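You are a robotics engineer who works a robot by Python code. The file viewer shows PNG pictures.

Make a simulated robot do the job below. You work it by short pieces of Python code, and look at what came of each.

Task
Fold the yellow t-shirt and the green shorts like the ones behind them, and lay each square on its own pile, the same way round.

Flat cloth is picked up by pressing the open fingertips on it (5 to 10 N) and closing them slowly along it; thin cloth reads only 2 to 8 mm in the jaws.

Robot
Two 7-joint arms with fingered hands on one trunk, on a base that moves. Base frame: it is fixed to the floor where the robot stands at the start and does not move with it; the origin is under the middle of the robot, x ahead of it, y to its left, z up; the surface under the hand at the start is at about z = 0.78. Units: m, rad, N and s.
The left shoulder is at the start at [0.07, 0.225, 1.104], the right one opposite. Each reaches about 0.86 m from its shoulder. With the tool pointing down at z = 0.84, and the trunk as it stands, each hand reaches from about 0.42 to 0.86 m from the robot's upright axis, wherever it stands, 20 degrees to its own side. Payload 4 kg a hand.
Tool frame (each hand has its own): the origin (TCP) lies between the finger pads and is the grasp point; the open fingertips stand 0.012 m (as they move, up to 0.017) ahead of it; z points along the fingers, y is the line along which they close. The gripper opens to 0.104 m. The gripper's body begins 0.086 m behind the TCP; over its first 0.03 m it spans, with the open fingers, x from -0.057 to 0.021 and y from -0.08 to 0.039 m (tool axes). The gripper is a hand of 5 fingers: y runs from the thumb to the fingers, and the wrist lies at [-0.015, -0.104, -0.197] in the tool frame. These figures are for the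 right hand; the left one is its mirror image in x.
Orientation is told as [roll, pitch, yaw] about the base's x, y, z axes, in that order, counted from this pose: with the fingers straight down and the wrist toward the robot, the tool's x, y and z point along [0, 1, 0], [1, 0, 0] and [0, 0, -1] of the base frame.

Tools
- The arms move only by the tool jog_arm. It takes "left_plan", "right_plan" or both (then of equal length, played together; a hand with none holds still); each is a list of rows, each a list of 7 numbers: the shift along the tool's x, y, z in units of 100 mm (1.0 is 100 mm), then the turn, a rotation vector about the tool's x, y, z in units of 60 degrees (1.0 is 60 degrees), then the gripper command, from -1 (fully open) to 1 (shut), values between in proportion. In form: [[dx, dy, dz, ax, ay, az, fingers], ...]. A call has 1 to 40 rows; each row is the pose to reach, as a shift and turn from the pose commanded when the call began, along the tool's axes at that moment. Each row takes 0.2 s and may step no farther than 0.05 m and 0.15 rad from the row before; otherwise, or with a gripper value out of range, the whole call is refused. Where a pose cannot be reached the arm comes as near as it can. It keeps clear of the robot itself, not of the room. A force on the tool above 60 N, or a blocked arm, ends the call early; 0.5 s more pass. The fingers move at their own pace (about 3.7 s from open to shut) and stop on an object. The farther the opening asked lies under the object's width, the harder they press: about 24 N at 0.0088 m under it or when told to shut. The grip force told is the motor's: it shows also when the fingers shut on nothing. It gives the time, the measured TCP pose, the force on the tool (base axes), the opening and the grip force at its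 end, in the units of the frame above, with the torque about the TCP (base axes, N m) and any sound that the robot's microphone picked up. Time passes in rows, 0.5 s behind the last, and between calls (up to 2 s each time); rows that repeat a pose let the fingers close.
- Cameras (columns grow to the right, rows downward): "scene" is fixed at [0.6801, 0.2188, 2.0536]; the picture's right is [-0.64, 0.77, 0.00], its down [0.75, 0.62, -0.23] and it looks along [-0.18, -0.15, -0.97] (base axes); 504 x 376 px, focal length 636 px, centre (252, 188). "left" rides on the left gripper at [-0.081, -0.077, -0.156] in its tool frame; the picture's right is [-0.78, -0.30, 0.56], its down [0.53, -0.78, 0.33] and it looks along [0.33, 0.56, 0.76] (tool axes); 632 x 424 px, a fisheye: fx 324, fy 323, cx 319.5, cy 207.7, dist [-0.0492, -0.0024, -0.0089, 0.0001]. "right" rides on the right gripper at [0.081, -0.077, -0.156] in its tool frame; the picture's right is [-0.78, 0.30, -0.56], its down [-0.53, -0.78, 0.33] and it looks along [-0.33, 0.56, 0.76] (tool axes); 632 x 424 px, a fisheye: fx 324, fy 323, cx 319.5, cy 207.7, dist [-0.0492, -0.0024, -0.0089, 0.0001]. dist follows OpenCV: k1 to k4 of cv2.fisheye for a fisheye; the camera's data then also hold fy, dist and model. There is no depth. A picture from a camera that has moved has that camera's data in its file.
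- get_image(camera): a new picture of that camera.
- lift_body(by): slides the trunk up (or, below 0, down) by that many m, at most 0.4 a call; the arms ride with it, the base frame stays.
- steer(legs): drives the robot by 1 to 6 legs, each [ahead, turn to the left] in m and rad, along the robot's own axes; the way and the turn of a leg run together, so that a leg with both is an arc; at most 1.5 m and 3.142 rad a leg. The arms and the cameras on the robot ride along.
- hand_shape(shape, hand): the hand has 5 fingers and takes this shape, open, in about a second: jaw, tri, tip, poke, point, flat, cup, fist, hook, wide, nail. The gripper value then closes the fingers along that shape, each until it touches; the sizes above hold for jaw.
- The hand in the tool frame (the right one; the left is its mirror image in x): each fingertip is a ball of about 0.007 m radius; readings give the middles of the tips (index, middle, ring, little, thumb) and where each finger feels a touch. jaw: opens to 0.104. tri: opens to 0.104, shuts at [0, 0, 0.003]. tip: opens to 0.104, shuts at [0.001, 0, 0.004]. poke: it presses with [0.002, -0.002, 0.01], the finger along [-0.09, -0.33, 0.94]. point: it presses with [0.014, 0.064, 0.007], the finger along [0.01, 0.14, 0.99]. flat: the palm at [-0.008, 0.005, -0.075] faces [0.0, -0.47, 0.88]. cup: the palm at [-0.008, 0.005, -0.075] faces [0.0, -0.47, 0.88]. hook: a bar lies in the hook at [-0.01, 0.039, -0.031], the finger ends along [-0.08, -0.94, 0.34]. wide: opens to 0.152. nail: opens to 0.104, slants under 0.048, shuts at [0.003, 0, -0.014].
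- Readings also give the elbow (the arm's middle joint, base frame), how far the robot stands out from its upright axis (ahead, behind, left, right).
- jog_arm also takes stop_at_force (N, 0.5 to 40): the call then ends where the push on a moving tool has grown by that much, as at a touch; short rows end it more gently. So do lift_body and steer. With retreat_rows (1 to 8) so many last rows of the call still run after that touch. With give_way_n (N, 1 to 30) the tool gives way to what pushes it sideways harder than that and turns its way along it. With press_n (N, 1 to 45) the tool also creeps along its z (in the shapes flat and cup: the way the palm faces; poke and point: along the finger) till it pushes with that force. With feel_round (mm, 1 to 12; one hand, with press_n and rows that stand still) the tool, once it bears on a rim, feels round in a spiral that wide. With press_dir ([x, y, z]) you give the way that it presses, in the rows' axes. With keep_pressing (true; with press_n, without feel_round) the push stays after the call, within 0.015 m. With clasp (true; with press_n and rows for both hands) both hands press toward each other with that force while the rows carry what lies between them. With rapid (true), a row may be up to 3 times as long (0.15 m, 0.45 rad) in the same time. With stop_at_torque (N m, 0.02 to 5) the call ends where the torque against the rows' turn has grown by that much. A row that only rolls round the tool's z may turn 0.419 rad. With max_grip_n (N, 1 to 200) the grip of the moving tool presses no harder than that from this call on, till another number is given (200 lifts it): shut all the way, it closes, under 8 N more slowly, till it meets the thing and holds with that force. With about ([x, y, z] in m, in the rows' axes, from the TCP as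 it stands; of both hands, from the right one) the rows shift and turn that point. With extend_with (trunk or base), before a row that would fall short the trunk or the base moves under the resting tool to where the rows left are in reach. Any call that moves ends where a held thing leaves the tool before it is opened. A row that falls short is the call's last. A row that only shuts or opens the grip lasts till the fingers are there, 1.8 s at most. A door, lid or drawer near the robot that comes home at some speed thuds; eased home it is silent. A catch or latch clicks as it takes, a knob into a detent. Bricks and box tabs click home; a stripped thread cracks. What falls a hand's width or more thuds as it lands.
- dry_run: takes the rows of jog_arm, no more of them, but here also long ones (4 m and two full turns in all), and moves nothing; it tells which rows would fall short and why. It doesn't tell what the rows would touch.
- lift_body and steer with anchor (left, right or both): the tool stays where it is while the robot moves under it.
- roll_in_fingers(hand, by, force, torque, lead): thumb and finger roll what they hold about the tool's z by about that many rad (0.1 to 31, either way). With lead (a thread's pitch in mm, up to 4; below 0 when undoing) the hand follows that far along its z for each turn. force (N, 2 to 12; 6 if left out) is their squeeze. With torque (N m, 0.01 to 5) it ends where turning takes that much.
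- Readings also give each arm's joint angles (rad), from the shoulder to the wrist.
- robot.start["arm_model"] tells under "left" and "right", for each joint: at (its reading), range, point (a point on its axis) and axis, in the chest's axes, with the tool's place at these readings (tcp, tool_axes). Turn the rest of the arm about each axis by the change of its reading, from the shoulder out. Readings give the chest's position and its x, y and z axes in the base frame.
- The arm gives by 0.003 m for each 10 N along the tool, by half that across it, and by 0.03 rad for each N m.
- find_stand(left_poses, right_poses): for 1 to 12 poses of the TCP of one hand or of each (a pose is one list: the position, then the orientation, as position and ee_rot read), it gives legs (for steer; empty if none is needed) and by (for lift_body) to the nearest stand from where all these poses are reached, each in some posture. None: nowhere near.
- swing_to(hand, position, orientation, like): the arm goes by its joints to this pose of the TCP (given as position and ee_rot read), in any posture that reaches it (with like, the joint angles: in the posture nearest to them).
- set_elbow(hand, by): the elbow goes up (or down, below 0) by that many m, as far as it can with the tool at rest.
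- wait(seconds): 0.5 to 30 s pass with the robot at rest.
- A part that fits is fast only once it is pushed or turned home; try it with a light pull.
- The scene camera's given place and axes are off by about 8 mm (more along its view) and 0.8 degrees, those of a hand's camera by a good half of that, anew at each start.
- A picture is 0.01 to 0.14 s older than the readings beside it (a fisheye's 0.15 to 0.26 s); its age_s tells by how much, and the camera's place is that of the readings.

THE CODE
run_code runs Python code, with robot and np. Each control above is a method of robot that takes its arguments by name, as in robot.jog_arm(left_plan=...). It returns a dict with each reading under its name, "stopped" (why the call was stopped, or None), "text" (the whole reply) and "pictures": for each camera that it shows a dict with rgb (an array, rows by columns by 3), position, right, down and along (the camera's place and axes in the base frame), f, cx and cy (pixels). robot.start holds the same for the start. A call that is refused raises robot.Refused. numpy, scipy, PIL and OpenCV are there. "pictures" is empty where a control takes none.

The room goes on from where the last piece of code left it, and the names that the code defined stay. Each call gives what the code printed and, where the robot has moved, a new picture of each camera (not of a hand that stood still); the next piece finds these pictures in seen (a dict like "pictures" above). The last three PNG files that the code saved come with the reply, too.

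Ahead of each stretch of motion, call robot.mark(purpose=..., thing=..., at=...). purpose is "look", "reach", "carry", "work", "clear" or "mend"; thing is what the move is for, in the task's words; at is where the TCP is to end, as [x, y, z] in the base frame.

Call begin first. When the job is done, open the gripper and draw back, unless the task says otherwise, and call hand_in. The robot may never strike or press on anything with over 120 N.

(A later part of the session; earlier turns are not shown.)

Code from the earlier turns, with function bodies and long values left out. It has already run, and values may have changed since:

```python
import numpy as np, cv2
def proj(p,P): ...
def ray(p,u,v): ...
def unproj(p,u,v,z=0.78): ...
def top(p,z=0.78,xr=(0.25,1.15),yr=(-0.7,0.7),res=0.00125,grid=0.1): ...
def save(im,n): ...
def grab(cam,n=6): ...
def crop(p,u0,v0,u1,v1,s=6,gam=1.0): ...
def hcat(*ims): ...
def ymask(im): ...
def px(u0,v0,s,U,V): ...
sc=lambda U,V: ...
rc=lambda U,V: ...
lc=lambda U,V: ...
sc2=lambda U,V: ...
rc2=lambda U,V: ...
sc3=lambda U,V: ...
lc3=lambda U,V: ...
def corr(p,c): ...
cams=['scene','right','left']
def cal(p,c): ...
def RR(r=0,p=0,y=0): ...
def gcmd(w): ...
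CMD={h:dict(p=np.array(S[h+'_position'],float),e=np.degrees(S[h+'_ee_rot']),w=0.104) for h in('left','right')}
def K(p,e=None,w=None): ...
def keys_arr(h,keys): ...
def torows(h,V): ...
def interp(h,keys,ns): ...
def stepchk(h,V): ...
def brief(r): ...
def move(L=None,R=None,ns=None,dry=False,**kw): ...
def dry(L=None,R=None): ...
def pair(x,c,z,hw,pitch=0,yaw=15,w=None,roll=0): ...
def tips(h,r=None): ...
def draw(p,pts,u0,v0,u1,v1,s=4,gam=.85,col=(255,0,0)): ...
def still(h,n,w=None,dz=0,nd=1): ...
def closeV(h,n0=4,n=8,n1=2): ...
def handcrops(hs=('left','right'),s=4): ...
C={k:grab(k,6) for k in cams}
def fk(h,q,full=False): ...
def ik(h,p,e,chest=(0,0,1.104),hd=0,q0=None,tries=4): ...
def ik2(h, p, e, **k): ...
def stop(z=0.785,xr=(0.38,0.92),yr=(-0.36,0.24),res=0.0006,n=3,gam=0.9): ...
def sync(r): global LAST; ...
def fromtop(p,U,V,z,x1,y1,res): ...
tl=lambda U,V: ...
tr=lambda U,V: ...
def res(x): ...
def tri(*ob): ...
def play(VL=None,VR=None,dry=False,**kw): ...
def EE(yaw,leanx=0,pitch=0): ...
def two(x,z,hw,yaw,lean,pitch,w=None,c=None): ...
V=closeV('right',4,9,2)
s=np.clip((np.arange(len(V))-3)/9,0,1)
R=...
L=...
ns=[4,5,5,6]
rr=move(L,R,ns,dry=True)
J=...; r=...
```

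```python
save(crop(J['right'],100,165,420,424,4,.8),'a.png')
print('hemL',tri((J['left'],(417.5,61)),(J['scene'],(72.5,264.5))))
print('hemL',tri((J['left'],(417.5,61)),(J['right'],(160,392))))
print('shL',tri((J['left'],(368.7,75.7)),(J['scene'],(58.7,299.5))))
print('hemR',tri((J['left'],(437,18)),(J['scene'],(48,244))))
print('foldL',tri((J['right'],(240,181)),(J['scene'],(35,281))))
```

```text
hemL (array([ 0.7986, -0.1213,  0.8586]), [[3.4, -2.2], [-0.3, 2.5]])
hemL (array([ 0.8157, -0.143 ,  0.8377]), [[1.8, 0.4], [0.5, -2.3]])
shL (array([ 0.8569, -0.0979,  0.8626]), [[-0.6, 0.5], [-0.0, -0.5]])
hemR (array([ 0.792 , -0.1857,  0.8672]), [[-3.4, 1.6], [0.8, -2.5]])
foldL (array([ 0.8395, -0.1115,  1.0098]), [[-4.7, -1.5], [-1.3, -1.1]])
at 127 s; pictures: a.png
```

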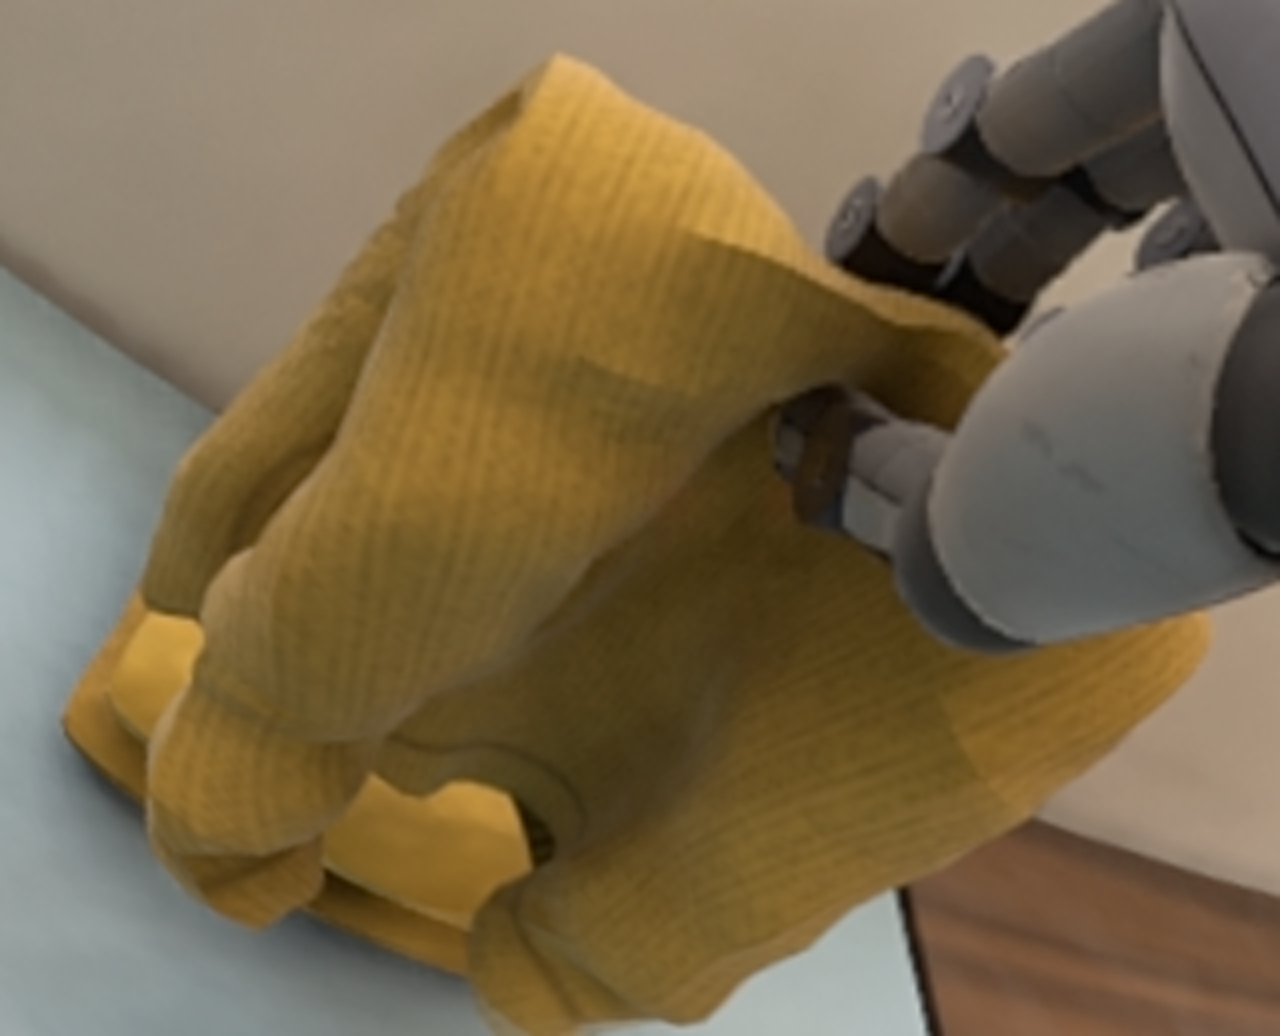

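```python
R=[K([0.90,-0.18,0.99],[0,-76,-2])]
L=[K([0.81,0.09,0.925],[0,-28,-68])]
ns=[8]
rr=move(L,R,ns,dry=True)
if 'every row is in reach' in rr['text']:
    r=move(L,R,ns)
    J={k:cal(grab(k,4),k) for k in cams}
    def side(p,y,xr=(0.78,1.08),zr=(0.76,1.04),res=0.0005):
        xs=np.arange(xr[0],xr[1],res); zs=np.arange(zr[1],zr[0],-res); Z,X=np.meshgrid(zs,xs,indexing='ij')
        uv=proj(p,np.stack([X,np.full_like(X,y),Z],-1)).astype(np.float32)
        im=cv2.remap(np.ascontiguousarray(p['rgb']),uv[...,0],uv[...,1],cv2.INTER_CUBIC); im=(255*(im/255.)**.8).astype(np.uint8); ov=im.copy()
        for x in np.arange(np.ceil(xr[0]/.05)*.05,xr[1],.05):
            c=int((x-xr[0])/res); cv2.line(ov,(c,0),(c,999),(255,255,255),1); cv2.putText(im,'%.2f'%x,(c+2,12),0,.4,(255,255,255),1)
        for z in np.arange(np.ceil(zr[0]/.05)*.05,zr[1],.05):
            c=int((zr[1]-z)/res); cv2.line(ov,(0,c),(999,c),(255,255,255),1); cv2.putText(im,'%.2f'%z,(2,c-2),0,.4,(255,255,255),1)
        return cv2.addWeighted(im,.75,ov,.25,0)
    save(hcat(side(J['left'],-0.115),side(J['left'],-0.18)),'a.png')
```

```text
{'left': (np.float64(0.009), 0.098), 'right': (np.float64(0.013), 0.109)}
every row is in reach
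left fingertips at the last pose, as now bent (base frame): [[0.816, 0.051, 0.941], [0.833, 0.057, 0.941], [0.821, 0.129, 0.97], [0.83, 0.137, 0.976], [0.796, 0.124, 0.902]]
right fingertips at the last pose, as now bent (base frame): [[0.906, -0.174, 1.001], [0.906, -0.191, 1.001], [0.902, -0.208, 0.998], [0.889, -0.223, 1.002], [0.9, -0.179, 0.985]]
t 131.8 stopped None
  left [0.8099 0.0898 0.9243] [  0.  -28.  -67.8] F [-0.1, 0.9, 1.1] w 0.0701 gf 0.1 elb [0.479, 0.408, 1.016]
  right [ 0.9003 -0.1796  0.99  ] [ -0.6 -75.7  -1.3] F [-2.1, 2.9, -0.9] w 0.0099 gf 12.2 elb [0.466, -0.406, 0.982]
   left joints allow a turn about the tool's z of: [1.047, -0.349] | right joints allow a turn about the tool's z of: [2.967, -5.411] | chest z 1.1048 base [0.1488, -0.0021, 0.0]
at 132 s; pictures: scene, right, left, a.png
```

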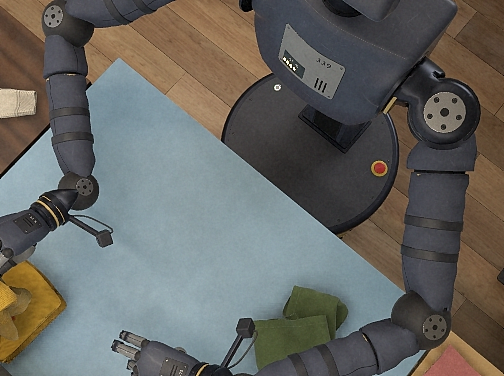

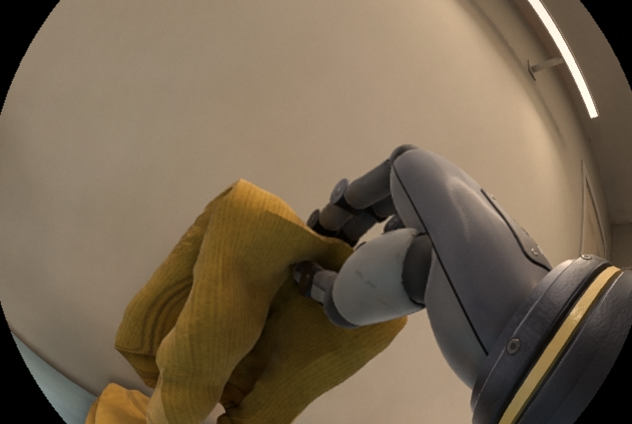

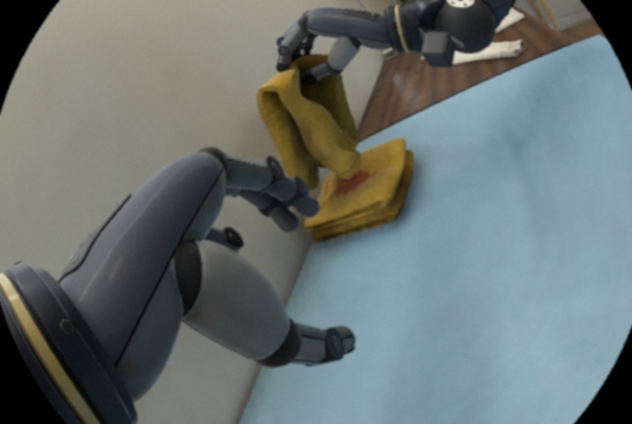

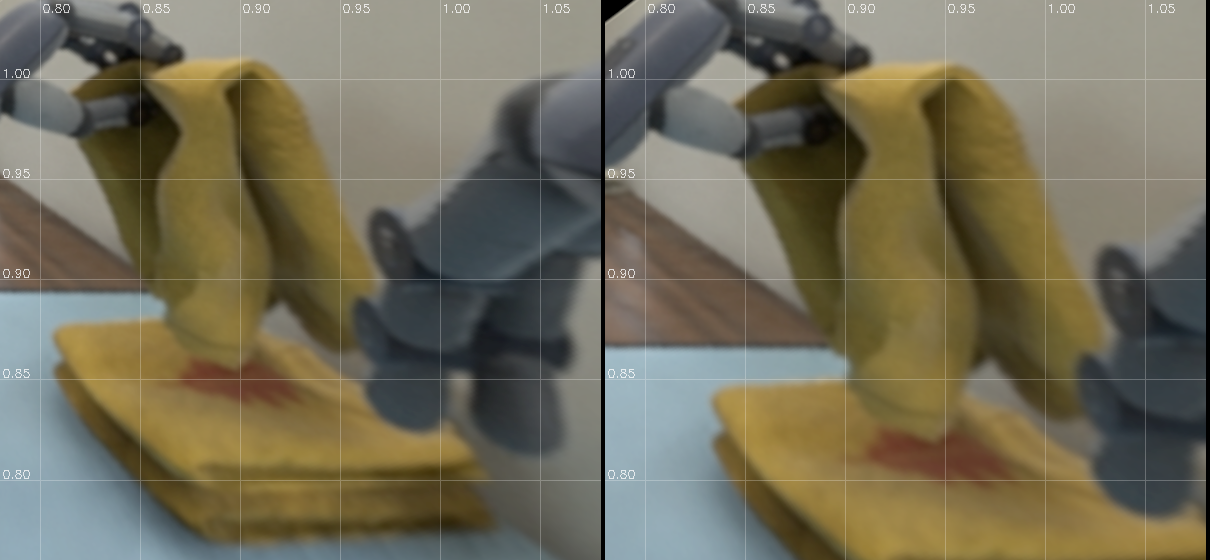

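```python
R=[K([0.985,-0.192,0.982],[0,-78,-4]),K([0.993,-0.193,0.961],[0,-78,-4]),K([0.962,-0.187,0.948],[0,-76,-4]),K([0.922,-0.179,0.925],[0,-72,-5]),K([0.897,-0.173,0.895],[0,-66,-6])]
ns=[5,3,3,3,3]
rr=move(None,R,ns,dry=True)
if 'every row is in reach' in rr['text']:
    r=move(None,R,ns)
    J={k:cal(grab(k,4),k) for k in cams}
    save(hcat(side(J['left'],-0.115),crop(J['left'],260,60,440,250,3,.8)),'a.png'); save(crop(J['right'],60,130,440,424,3,.8),'b.png')
```

```text
{'right': (np.float64(0.024), 0.045)}
every row is in reach
right fingertips at the last pose, as now bent (base frame): [[0.905, -0.168, 0.905], [0.904, -0.185, 0.904], [0.898, -0.202, 0.902], [0.885, -0.215, 0.908], [0.895, -0.172, 0.89]]
t 136.2 stopped None
  left [0.8099 0.0898 0.9244] [  0.  -28.  -67.8] F [-0.6, 0.6, 0.8] w 0.0701 gf 0.0 elb [0.479, 0.408, 1.017]
  right [ 0.8967 -0.1738  0.8954] [  0.  -66.1  -5.8] F [-0.9, 3.0, 0.6] w 0.0083 gf 12.3 elb [0.462, -0.383, 0.947]
   right joints allow a turn about the tool's z of: [2.793, -5.585] | chest z 1.105 base [0.1488, -0.0021, 0.0]
at 136 s; pictures: scene, right, a.png, b.png
```

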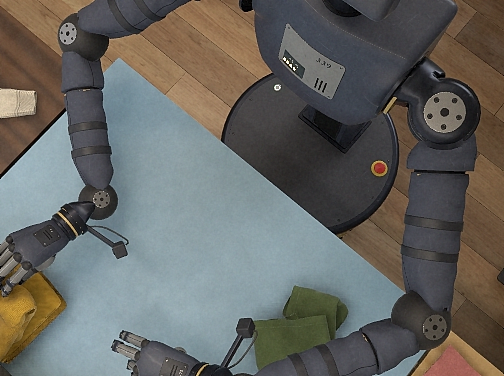

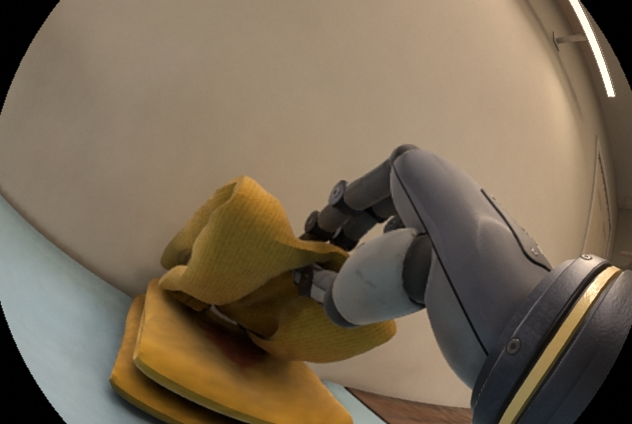

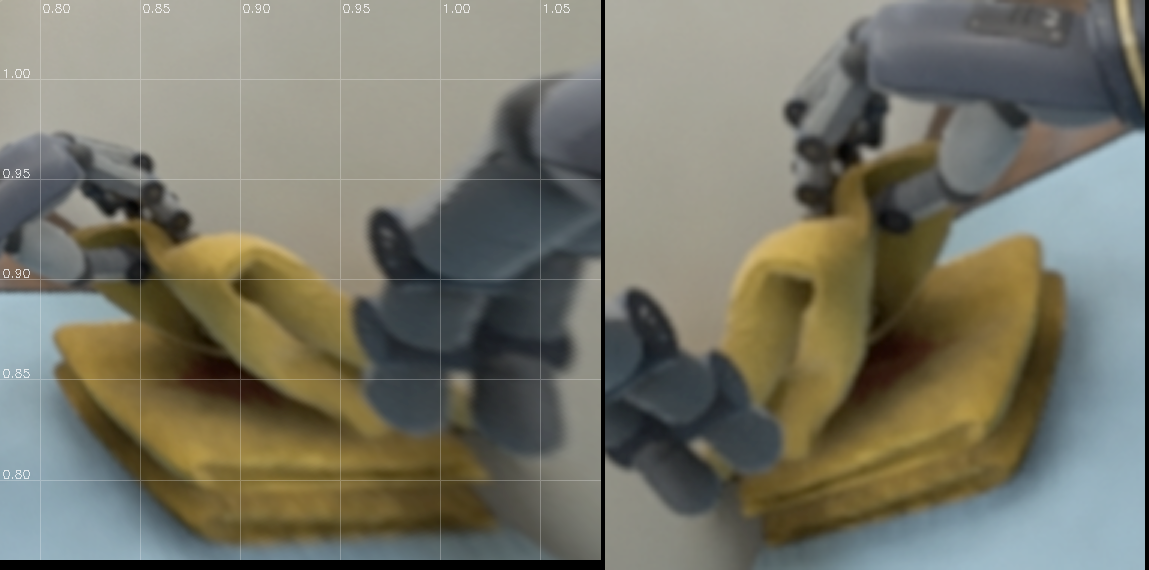

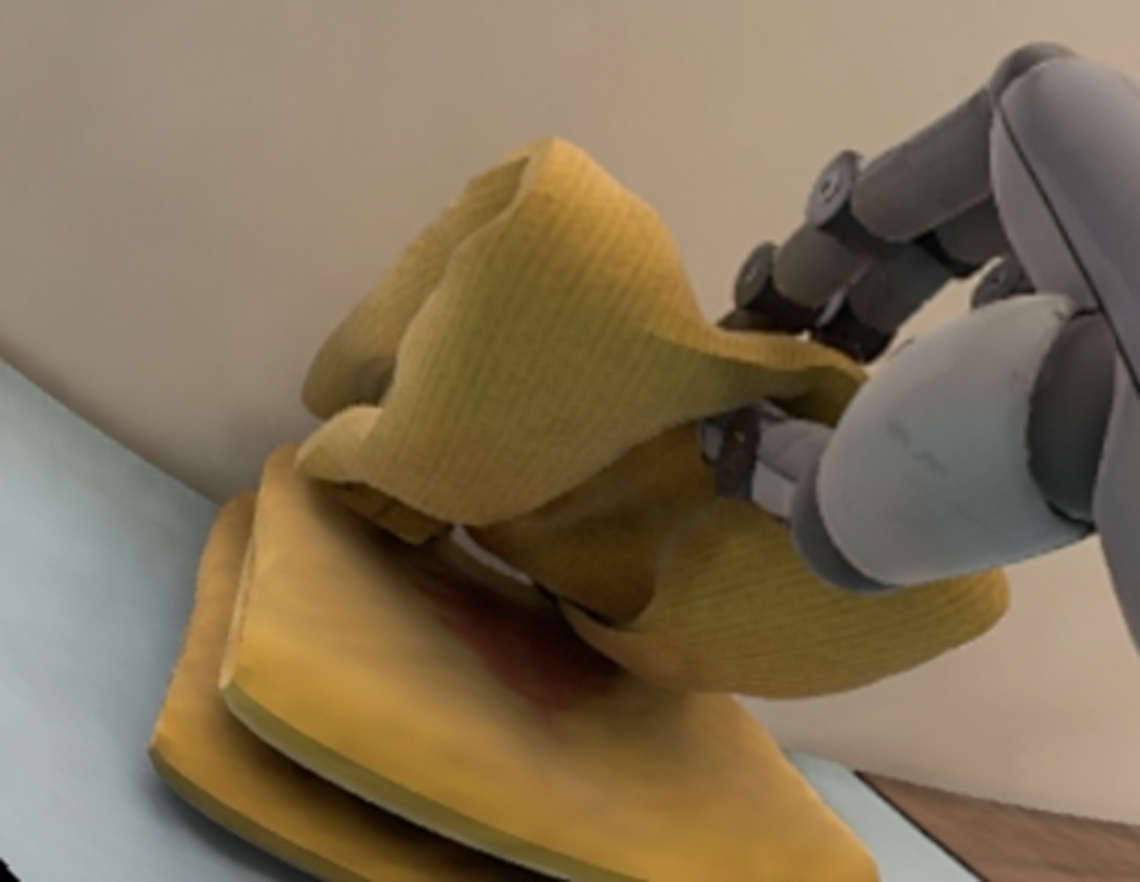

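```python
R=[K([0.877,-0.171,0.864],[0,-61,-6]),K([0.868,-0.170,0.839],[0,-57,-6])]
r=move(None,R,[3,3],stop_at_force=12)
J={k:cal(grab(k,4),k) for k in cams}
save(hcat(side(J['left'],-0.11),crop(J['left'],260,60,440,250,3,.8)),'a.png'); save(stop(z=0.84,xr=(0.78,1.06),yr=(-0.30,-0.02),res=0.0004),'b.png')
```

```text
t 139.2 stopped None
  left [0.8098 0.0899 0.9246] [  0.  -28.  -67.8] F [-0.6, 0.6, 0.8] w 0.0701 gf 0.0 elb [0.479, 0.408, 1.017]
  right [ 0.8684 -0.1696  0.8397] [ -0.2 -57.1  -5.6] F [-1.2, 1.6, 1.2] w 0.0083 gf 12.4 elb [0.449, -0.39, 0.936]
   right joints allow a turn about the tool's z of: [2.793, -5.585] | chest z 1.1054 base [0.1488, -0.0021, 0.0]
at 139 s; pictures: scene, right, a.png, b.png
```

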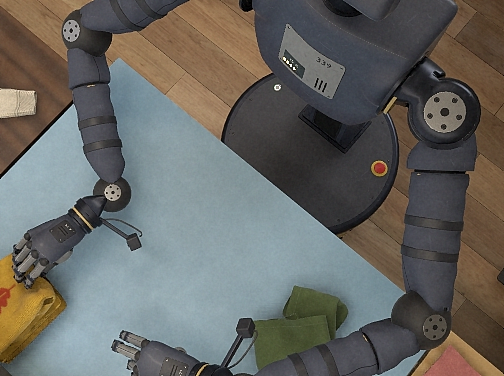

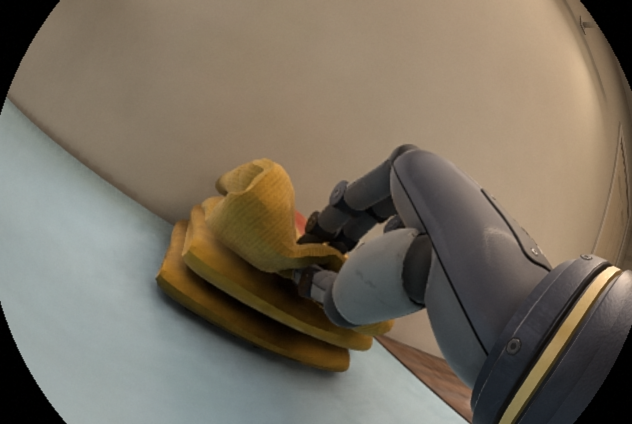

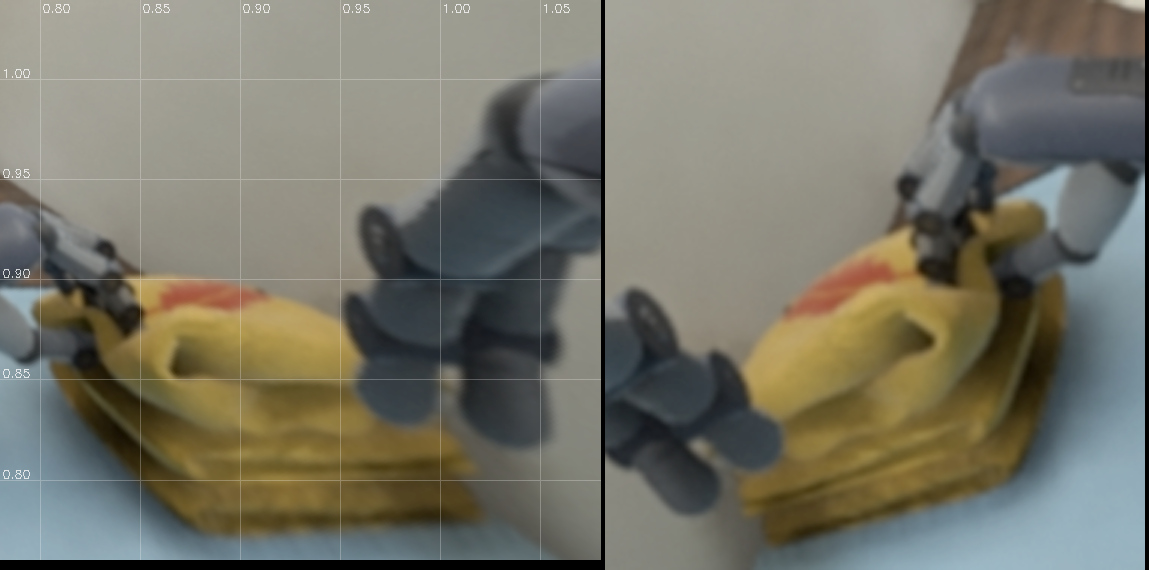

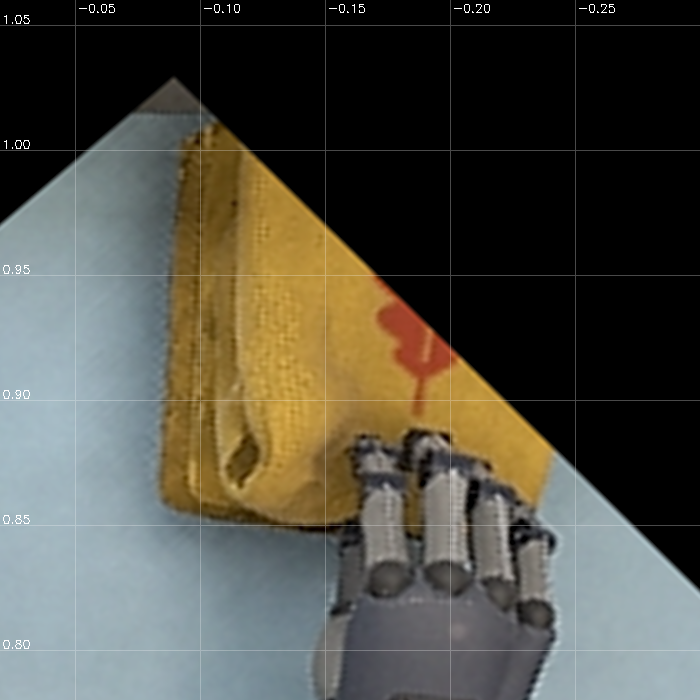

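```python
robot.mark(purpose='clear',thing='yellow t-shirt',at=[0.77,-0.17,0.89])
R=[K([0.869,-0.165,0.839],[0,-57,-6],0.0),K([0.866,-0.165,0.842],[0,-57,-6],0.03),K([0.82,-0.162,0.845],[0,-56,-6],0.036),K([0.785,-0.165,0.90],[0,-35,-4],0.036)]
r=move(None,R,[2,6,4,5])
J={k:cal(grab(k,6),k) for k in cams}
save(hcat(side(J['left'],-0.11),crop(J['left'],260,60,440,250,3,.8)),'a.png'); save(hcat(stop(z=0.85,xr=(0.78,1.06),yr=(-0.30,-0.02),res=0.0005),top(J['right'],z=0.85,xr=(0.78,1.06),yr=(-0.30,-0.02),res=0.0005,grid=.05)),'b.png')
```

```text
t 143.7 stopped None
  left [0.8099 0.0899 0.925 ] [  0.  -28.  -67.8] F [0.1, -0.3, 0.3] w 0.0701 gf 0.0 elb [0.479, 0.408, 1.017]
  right [ 0.7845 -0.1653  0.8999] [ -0.2 -34.9  -3.9] F [-0.3, 0.6, -0.2] w 0.0362 gf 0.1 elb [0.441, -0.441, 0.989]
   right joints allow a turn about the tool's z of: [1.745, -1.222] | chest z 1.1052 base [0.1488, -0.0021, 0.0]
at 144 s; pictures: scene, right, a.png, b.png
```

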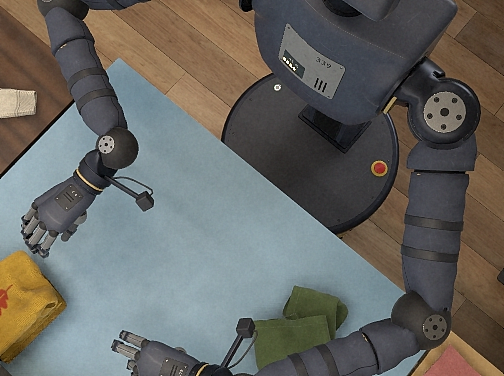

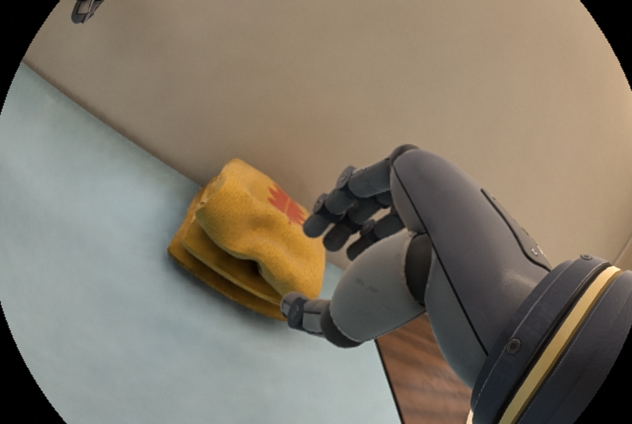

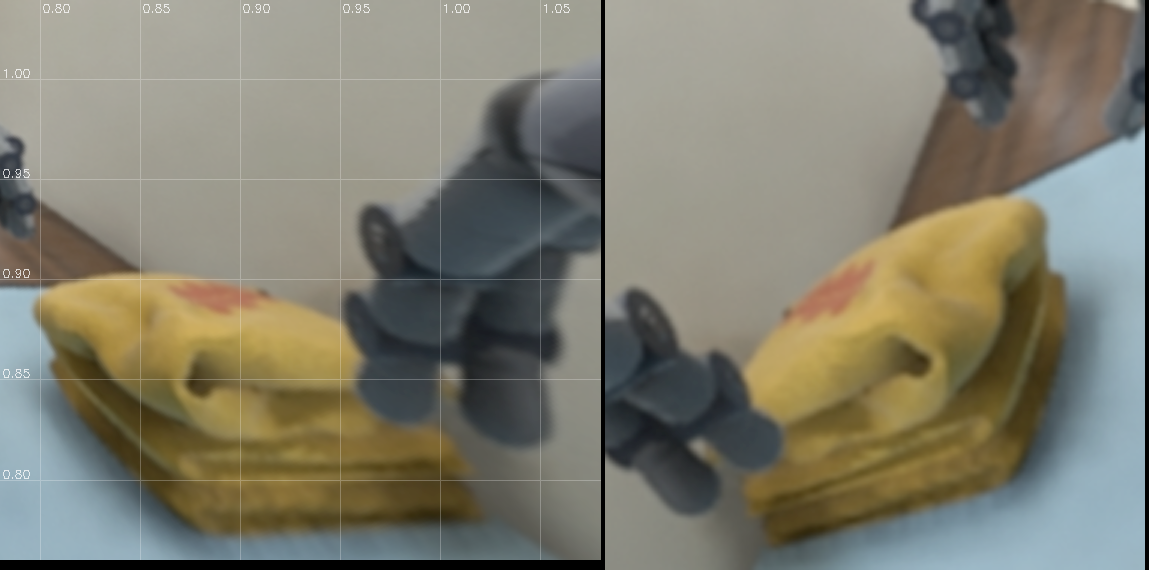

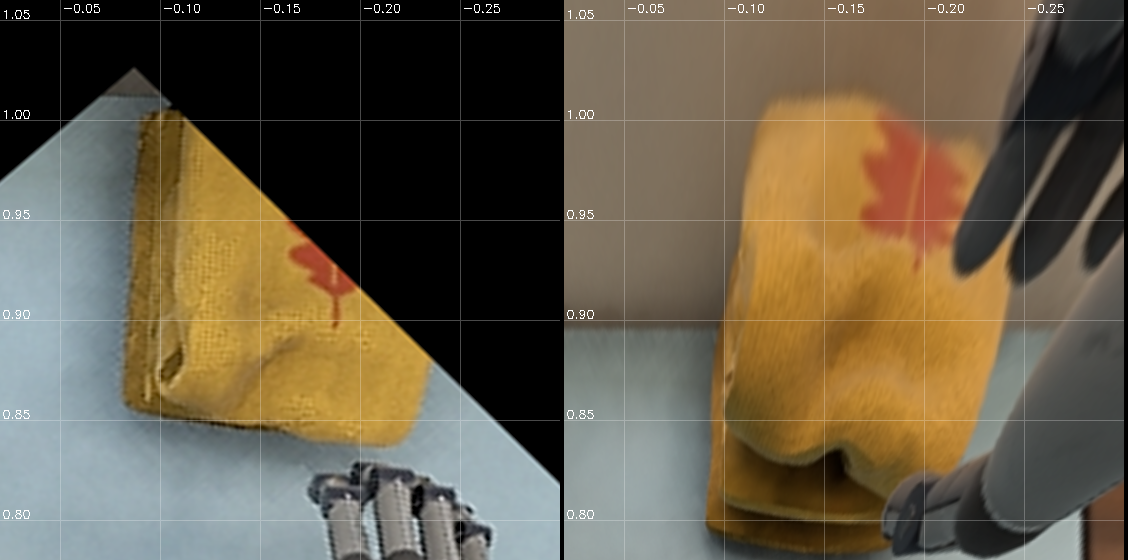

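```python
robot.mark(purpose='work',thing='yellow t-shirt',at=[0.918,-0.168,0.78])
r=robot.hand_shape(shape='flat',hand='right'); LAST=r; CMD['right']['w']=0.104
print(r['right_fingertips'])
Rp=RR(0,-28,-4); print((np.array(r['right_fingertips'])@Rp.T).round(3), (Rp@np.array([-0.008,0.005,-0.075])).round(3))
R=[K([0.86,-0.166,0.905],[0,-24,-4])]
r=move(None,R,[5])
J={k:cal(grab(k,6),k) for k in cams}
save(hcat(top(J['right'],z=0.86,xr=(0.78,1.06),yr=(-0.30,-0.02),res=0.0005,grid=.05),crop(J['right'],150,150,400,400,2,.8)),'b.png')
```

```text
[[0.0102, 0.092, -0.0198], [-0.0108, 0.1036, -0.0171], [-0.0317, 0.094, -0.0207], [-0.0539, 0.0706, -0.032], [0.0459, 0.0556, -0.0471]]
[[ 0.072  0.005  0.061]
 [ 0.082 -0.017  0.064]
 [ 0.071 -0.037  0.062]
 [ 0.043 -0.057  0.061]
 [ 0.03   0.044  0.068]] [-0.031 -0.006  0.069]
t 146.0 stopped None
  left [0.8099 0.0901 0.925 ] [  0.  -28.  -67.8] F [0.3, -0.4, 0.3] w 0.0701 gf 0.0 elb [0.479, 0.409, 1.017]
  right [ 0.8604 -0.1659  0.9049] [  0.1 -24.   -4. ] F [-1.6, 1.1, 0.5] w 0.096 gf 0.2 elb [0.482, -0.404, 1.015]
   right joints allow a turn about the tool's z of: [2.269, -2.443] | chest z 1.104 base [0.1488, -0.0021, 0.0]
at 146 s; pictures: scene, right, b.png
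```

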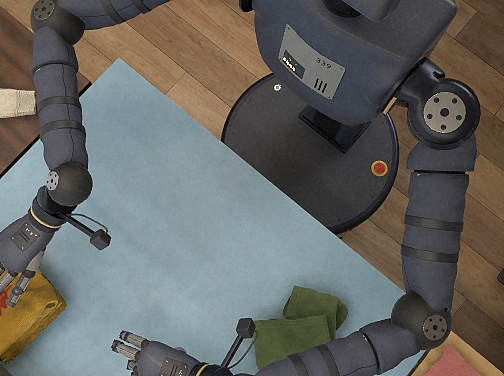

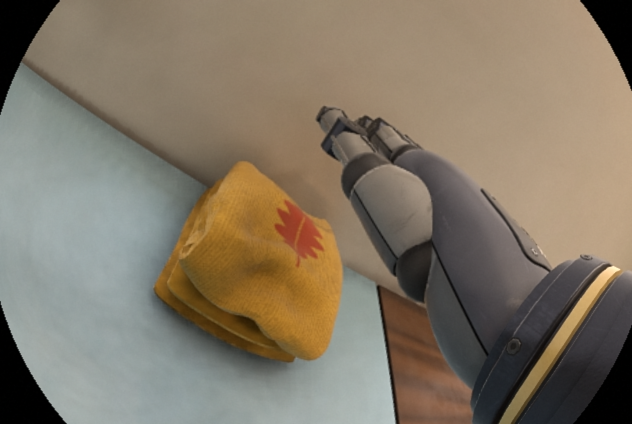

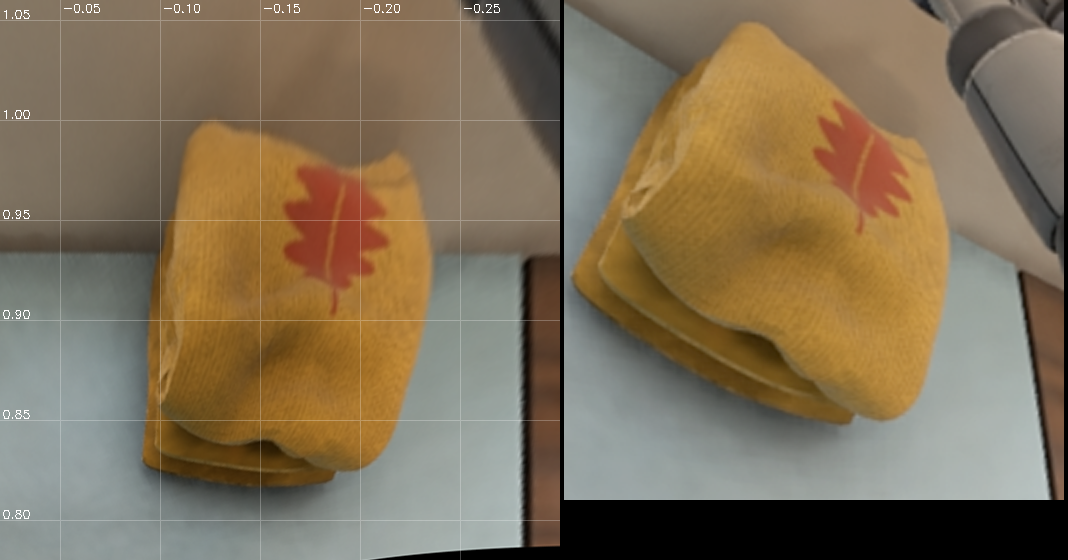

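```python
r=move(None,[K([0.912,-0.168,0.85],[0,-33,-4]),K([0.914,-0.168,0.812],[0,-34,-4])],[4,3])
r=move(None,[K([0.914,-0.168,0.758],[0,-34,-4])],[8],stop_at_force=8)
J={k:cal(grab(k,3),k) for k in cams}
save(hcat(side(J['left'],-0.11),crop(J['left'],260,60,440,250,3,.8)),'a.png')
```

```text
t 147.9 stopped None
  left [0.8098 0.0901 0.9251] [  0.  -28.  -67.8] F [0.9, 0.1, 0.6] w 0.0701 gf 0.0 elb [0.479, 0.408, 1.017]
  right [ 0.9135 -0.1682  0.8119] [  0.  -34.   -3.8] F [1.0, 1.3, 0.3] w 0.096 gf 0.0 elb [0.481, -0.368, 0.963]
   right joints allow a turn about the tool's z of: [1.745, -2.094] | chest z 1.1047 base [0.1488, -0.0021, 0.0]
!! resync right [0.     0.0009 0.0169]
t 150.6 stopped stopped in row 7 (right hand): the force on the tool changed by as much as was asked; the commanded pose now lies on the row's line, as far along as the tool got
  left [0.8092 0.09   0.9253] [  0.  -28.  -67.8] F [1.0, 0.2, 1.6] w 0.0701 gf 0.1 elb [0.479, 0.408, 1.017]
  right [ 0.914  -0.1671  0.7749] [  0.2 -34.   -3.9] F [0.0, 1.4, 4.3] w 0.096 gf 0.1 elb [0.476, -0.355, 0.943]
   right joints allow a turn about the tool's z of: [1.745, -1.92] | stopped in row 7 (right hand): the force on the tool changed by as much as was asked; the commanded pose now lies on the row's line, as far along as the tool got | chest z 1.1046 base [0.1488, -0.0021, 0.0]
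at 151 s; pictures: scene, right, a.png
```

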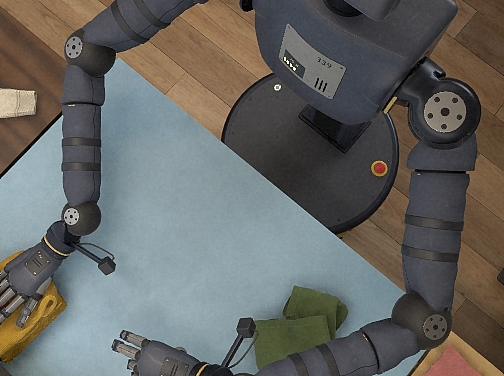

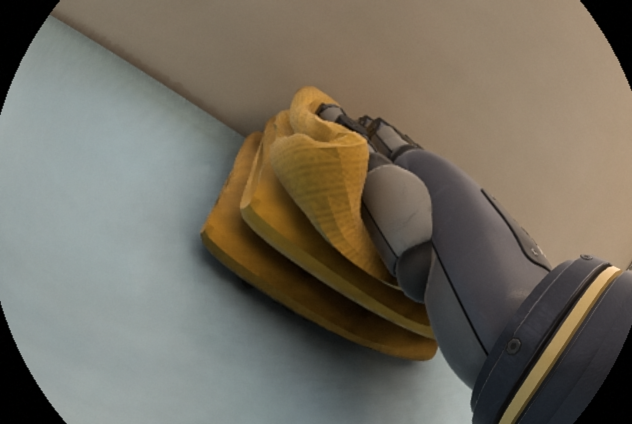

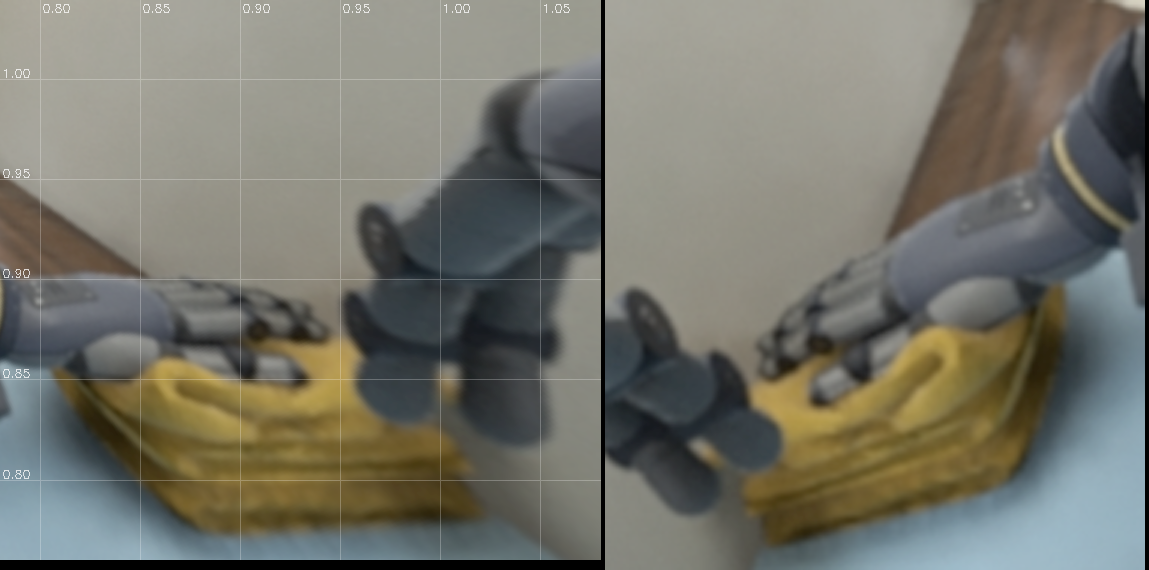

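```python
robot.mark(purpose='clear',thing='yellow t-shirt',at=[0.88,-0.21,0.95])
r=move(None,[K([0.912,-0.168,0.83],[0,-33,-4]),K([0.88,-0.21,0.95],[0,-10,-4])],[4,6])
J={k:cal(grab(k,6),k) for k in cams}
save(hcat(side(J['left'],-0.11),crop(J['left'],260,60,440,250,3,.8)),'a.png'); save(hcat(stop(z=0.85,xr=(0.78,1.06),yr=(-0.30,-0.02),res=0.0005),top(J['right'],z=0.85,xr=(0.78,1.06),yr=(-0.30,-0.02),res=0.0005,grid=.05)),'b.png')
```

```text
t 153.2 stopped None
  left [0.81   0.09   0.9248] [  0.  -28.  -67.8] F [1.4, 0.5, 1.6] w 0.0701 gf 0.1 elb [0.479, 0.408, 1.017]
  right [ 0.88   -0.2101  0.9481] [  0.1 -10.1  -3.9] F [-0.1, 1.9, 2.4] w 0.096 gf 0.1 elb [0.497, -0.398, 1.065]
   right joints allow a turn about the tool's z of: [1.571, -1.571] | chest z 1.1052 base [0.1488, -0.0021, 0.0]
at 153 s; pictures: scene, right, a.png, b.png
```

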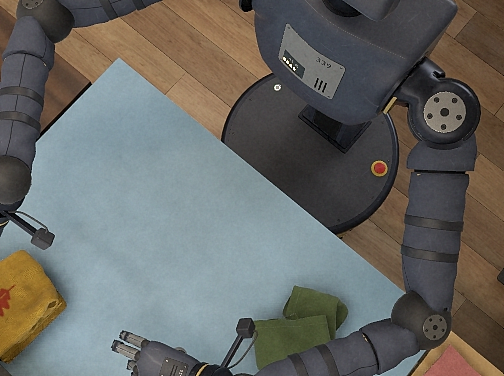

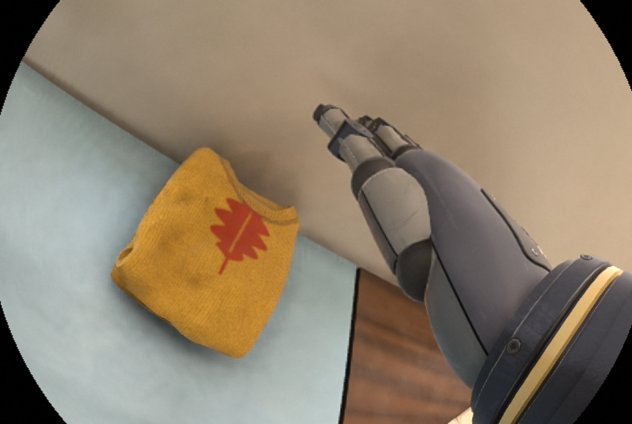

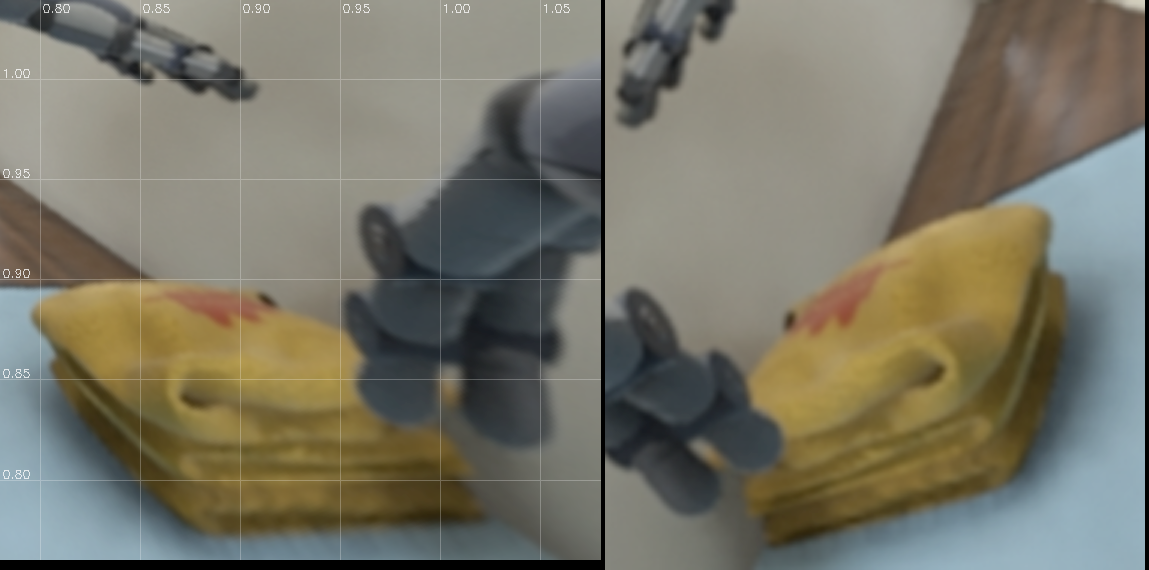

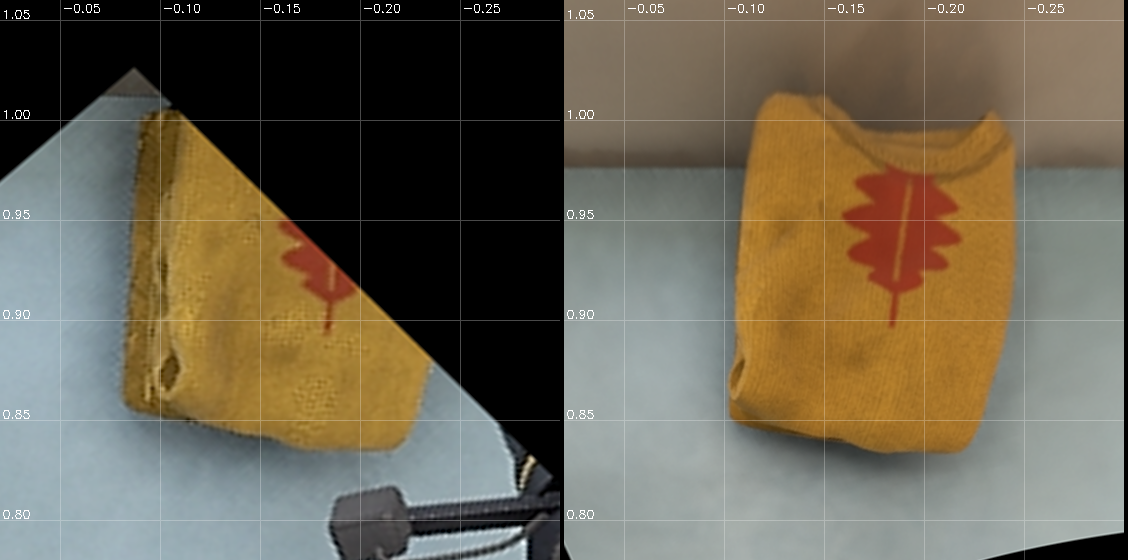

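```python
robot.mark(purpose='reach',thing='green shorts',at=[0.74,0.14,0.95])
r=robot.hand_shape(shape='jaw',hand='right'); r=robot.hand_shape(shape='jaw',hand='left'); LAST=r
for h in CMD: CMD[h]['w']=0.104
L=[K([0.76,0.28,0.96],[0,-14,-55],0.07),K([0.66,0.45,0.96],[0,0,-45],0.04)]
R=[K([0.82,-0.06,0.965],[0,-6,12],0.07),K([0.76,0.15,0.95],[0,0,28],0.04)]
ns=[7,8]
rr=move(L,R,ns,dry=True)
if 'every row is in reach' in rr['text']:
    r=move(L,R,ns)
    M={k:cal(grab(k,8),k) for k in cams}
    save(hcat(top(M['right'],z=0.805,xr=(0.80,1.06),yr=(0.2,0.5),res=0.0004,grid=.05),top(cal(C['right'],'right'),z=0.805,xr=(0.80,1.06),yr=(0.2,0.5),res=0.0005,grid=.05)),'a.png')
```

```text
{'left': (np.float64(0.038), 0.063), 'right': (np.float64(0.036), 0.055)}
every row is in reach
left fingertips at the last pose, as now bent (base frame): [[0.695, 0.405, 0.958], [0.708, 0.416, 0.957], [0.716, 0.432, 0.96], [0.727, 0.442, 0.978], [0.617, 0.491, 0.959]]
right fingertips at the last pose, as now bent (base frame): [[0.809, 0.183, 0.947], [0.817, 0.168, 0.946], [0.826, 0.153, 0.95], [0.831, 0.139, 0.969], [0.707, 0.121, 0.948]]
t 158.7 stopped None
  left [0.6589 0.45   0.9606] [ -0.2  -0.1 -44.8] F [1.6, -0.1, 0.3] w 0.0381 gf 0.0 elb [0.291, 0.548, 1.098]
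  right [0.7601 0.1504 0.9496] [ 0.  -0.1 27.9] F [-0.8, 2.5, 1.1] w 0.04 gf 0.1 elb [0.5469, -0.191, 1.095]
   left joints allow a turn about the tool's z of: [2.094, -3.665] | right joints allow a turn about the tool's z of: [0.873, -1.222] | chest z 1.1053 base [0.1488, -0.0021, 0.0]
at 159 s; pictures: scene, right, left, a.png
```

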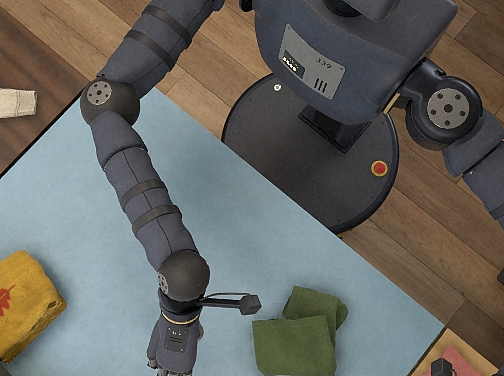

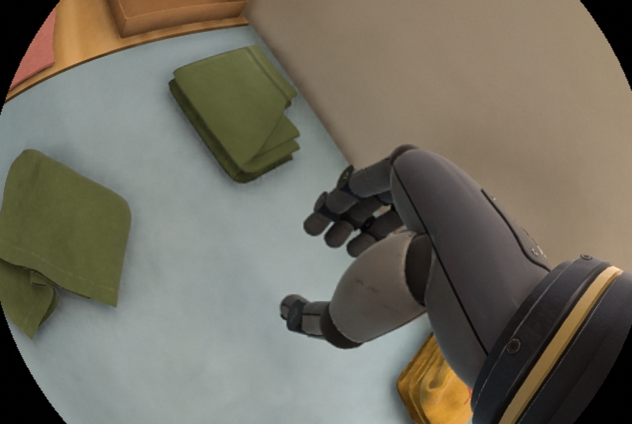

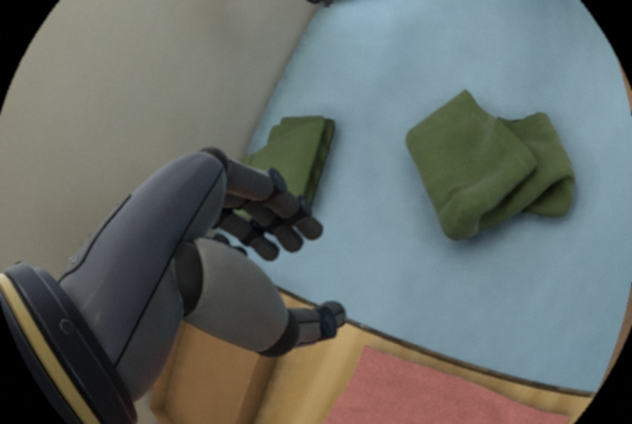

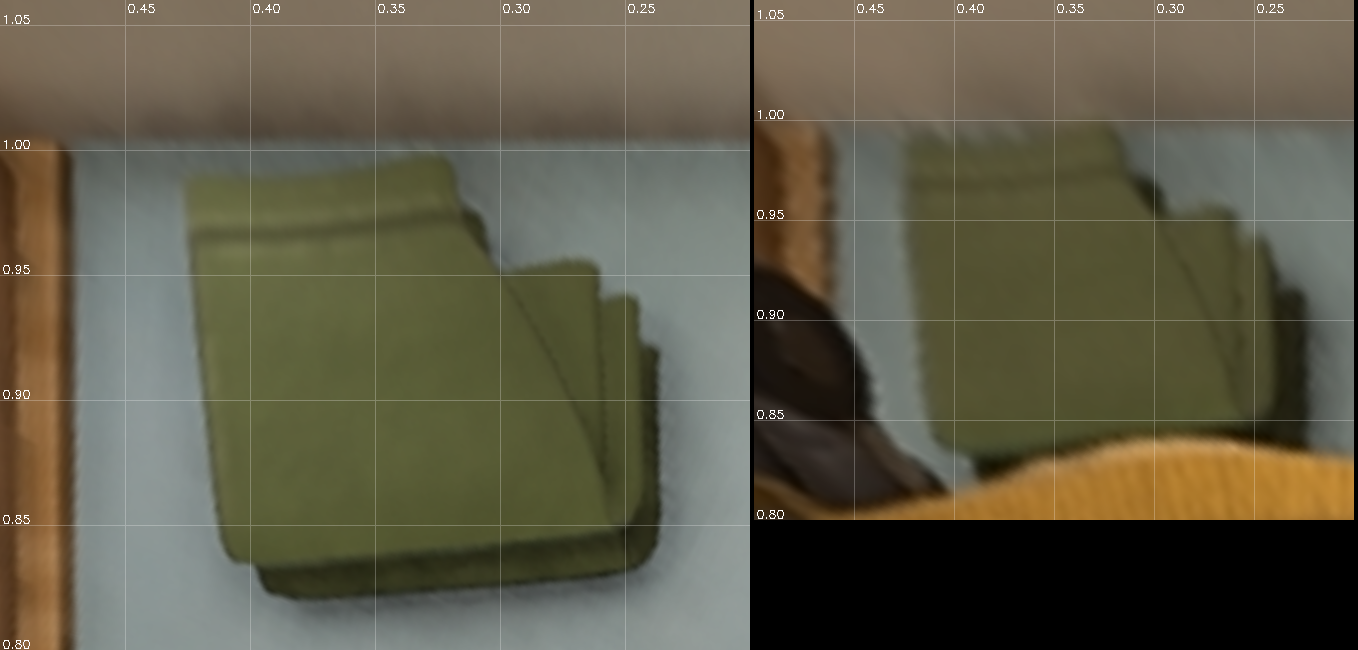

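```python
def enh(im,lo=1,hi=99.5):
    f=im.astype(float); m=(f[...,1]>f[...,2]+12)&(f[...,1]>f[...,0]-4)
    g=f.mean(-1); a,b=np.percentile(g[m],[lo,hi]); return np.clip((f-a*0.7)/(b-a*0.7)*200,0,255).astype(np.uint8)
M={k:cal(grab(k,16),k) for k in cams}
save(enh(crop(M['right'],160,35,310,190,7)),'a.png')
save(hcat(enh(crop(M['right'],0,140,140,345,4)),enh(crop(M['left'],395,80,585,250,4))),'b.png')
save(hcat(*[enh(top(p,z=0.80,xr=(0.48,0.76),yr=(0.17,0.43),res=0.0006,grid=.05)) for p in(M['scene'],M['left'],M['right'])]),'c.png')
```

```text
at 159 s; pictures: a.png, b.png, c.png
```

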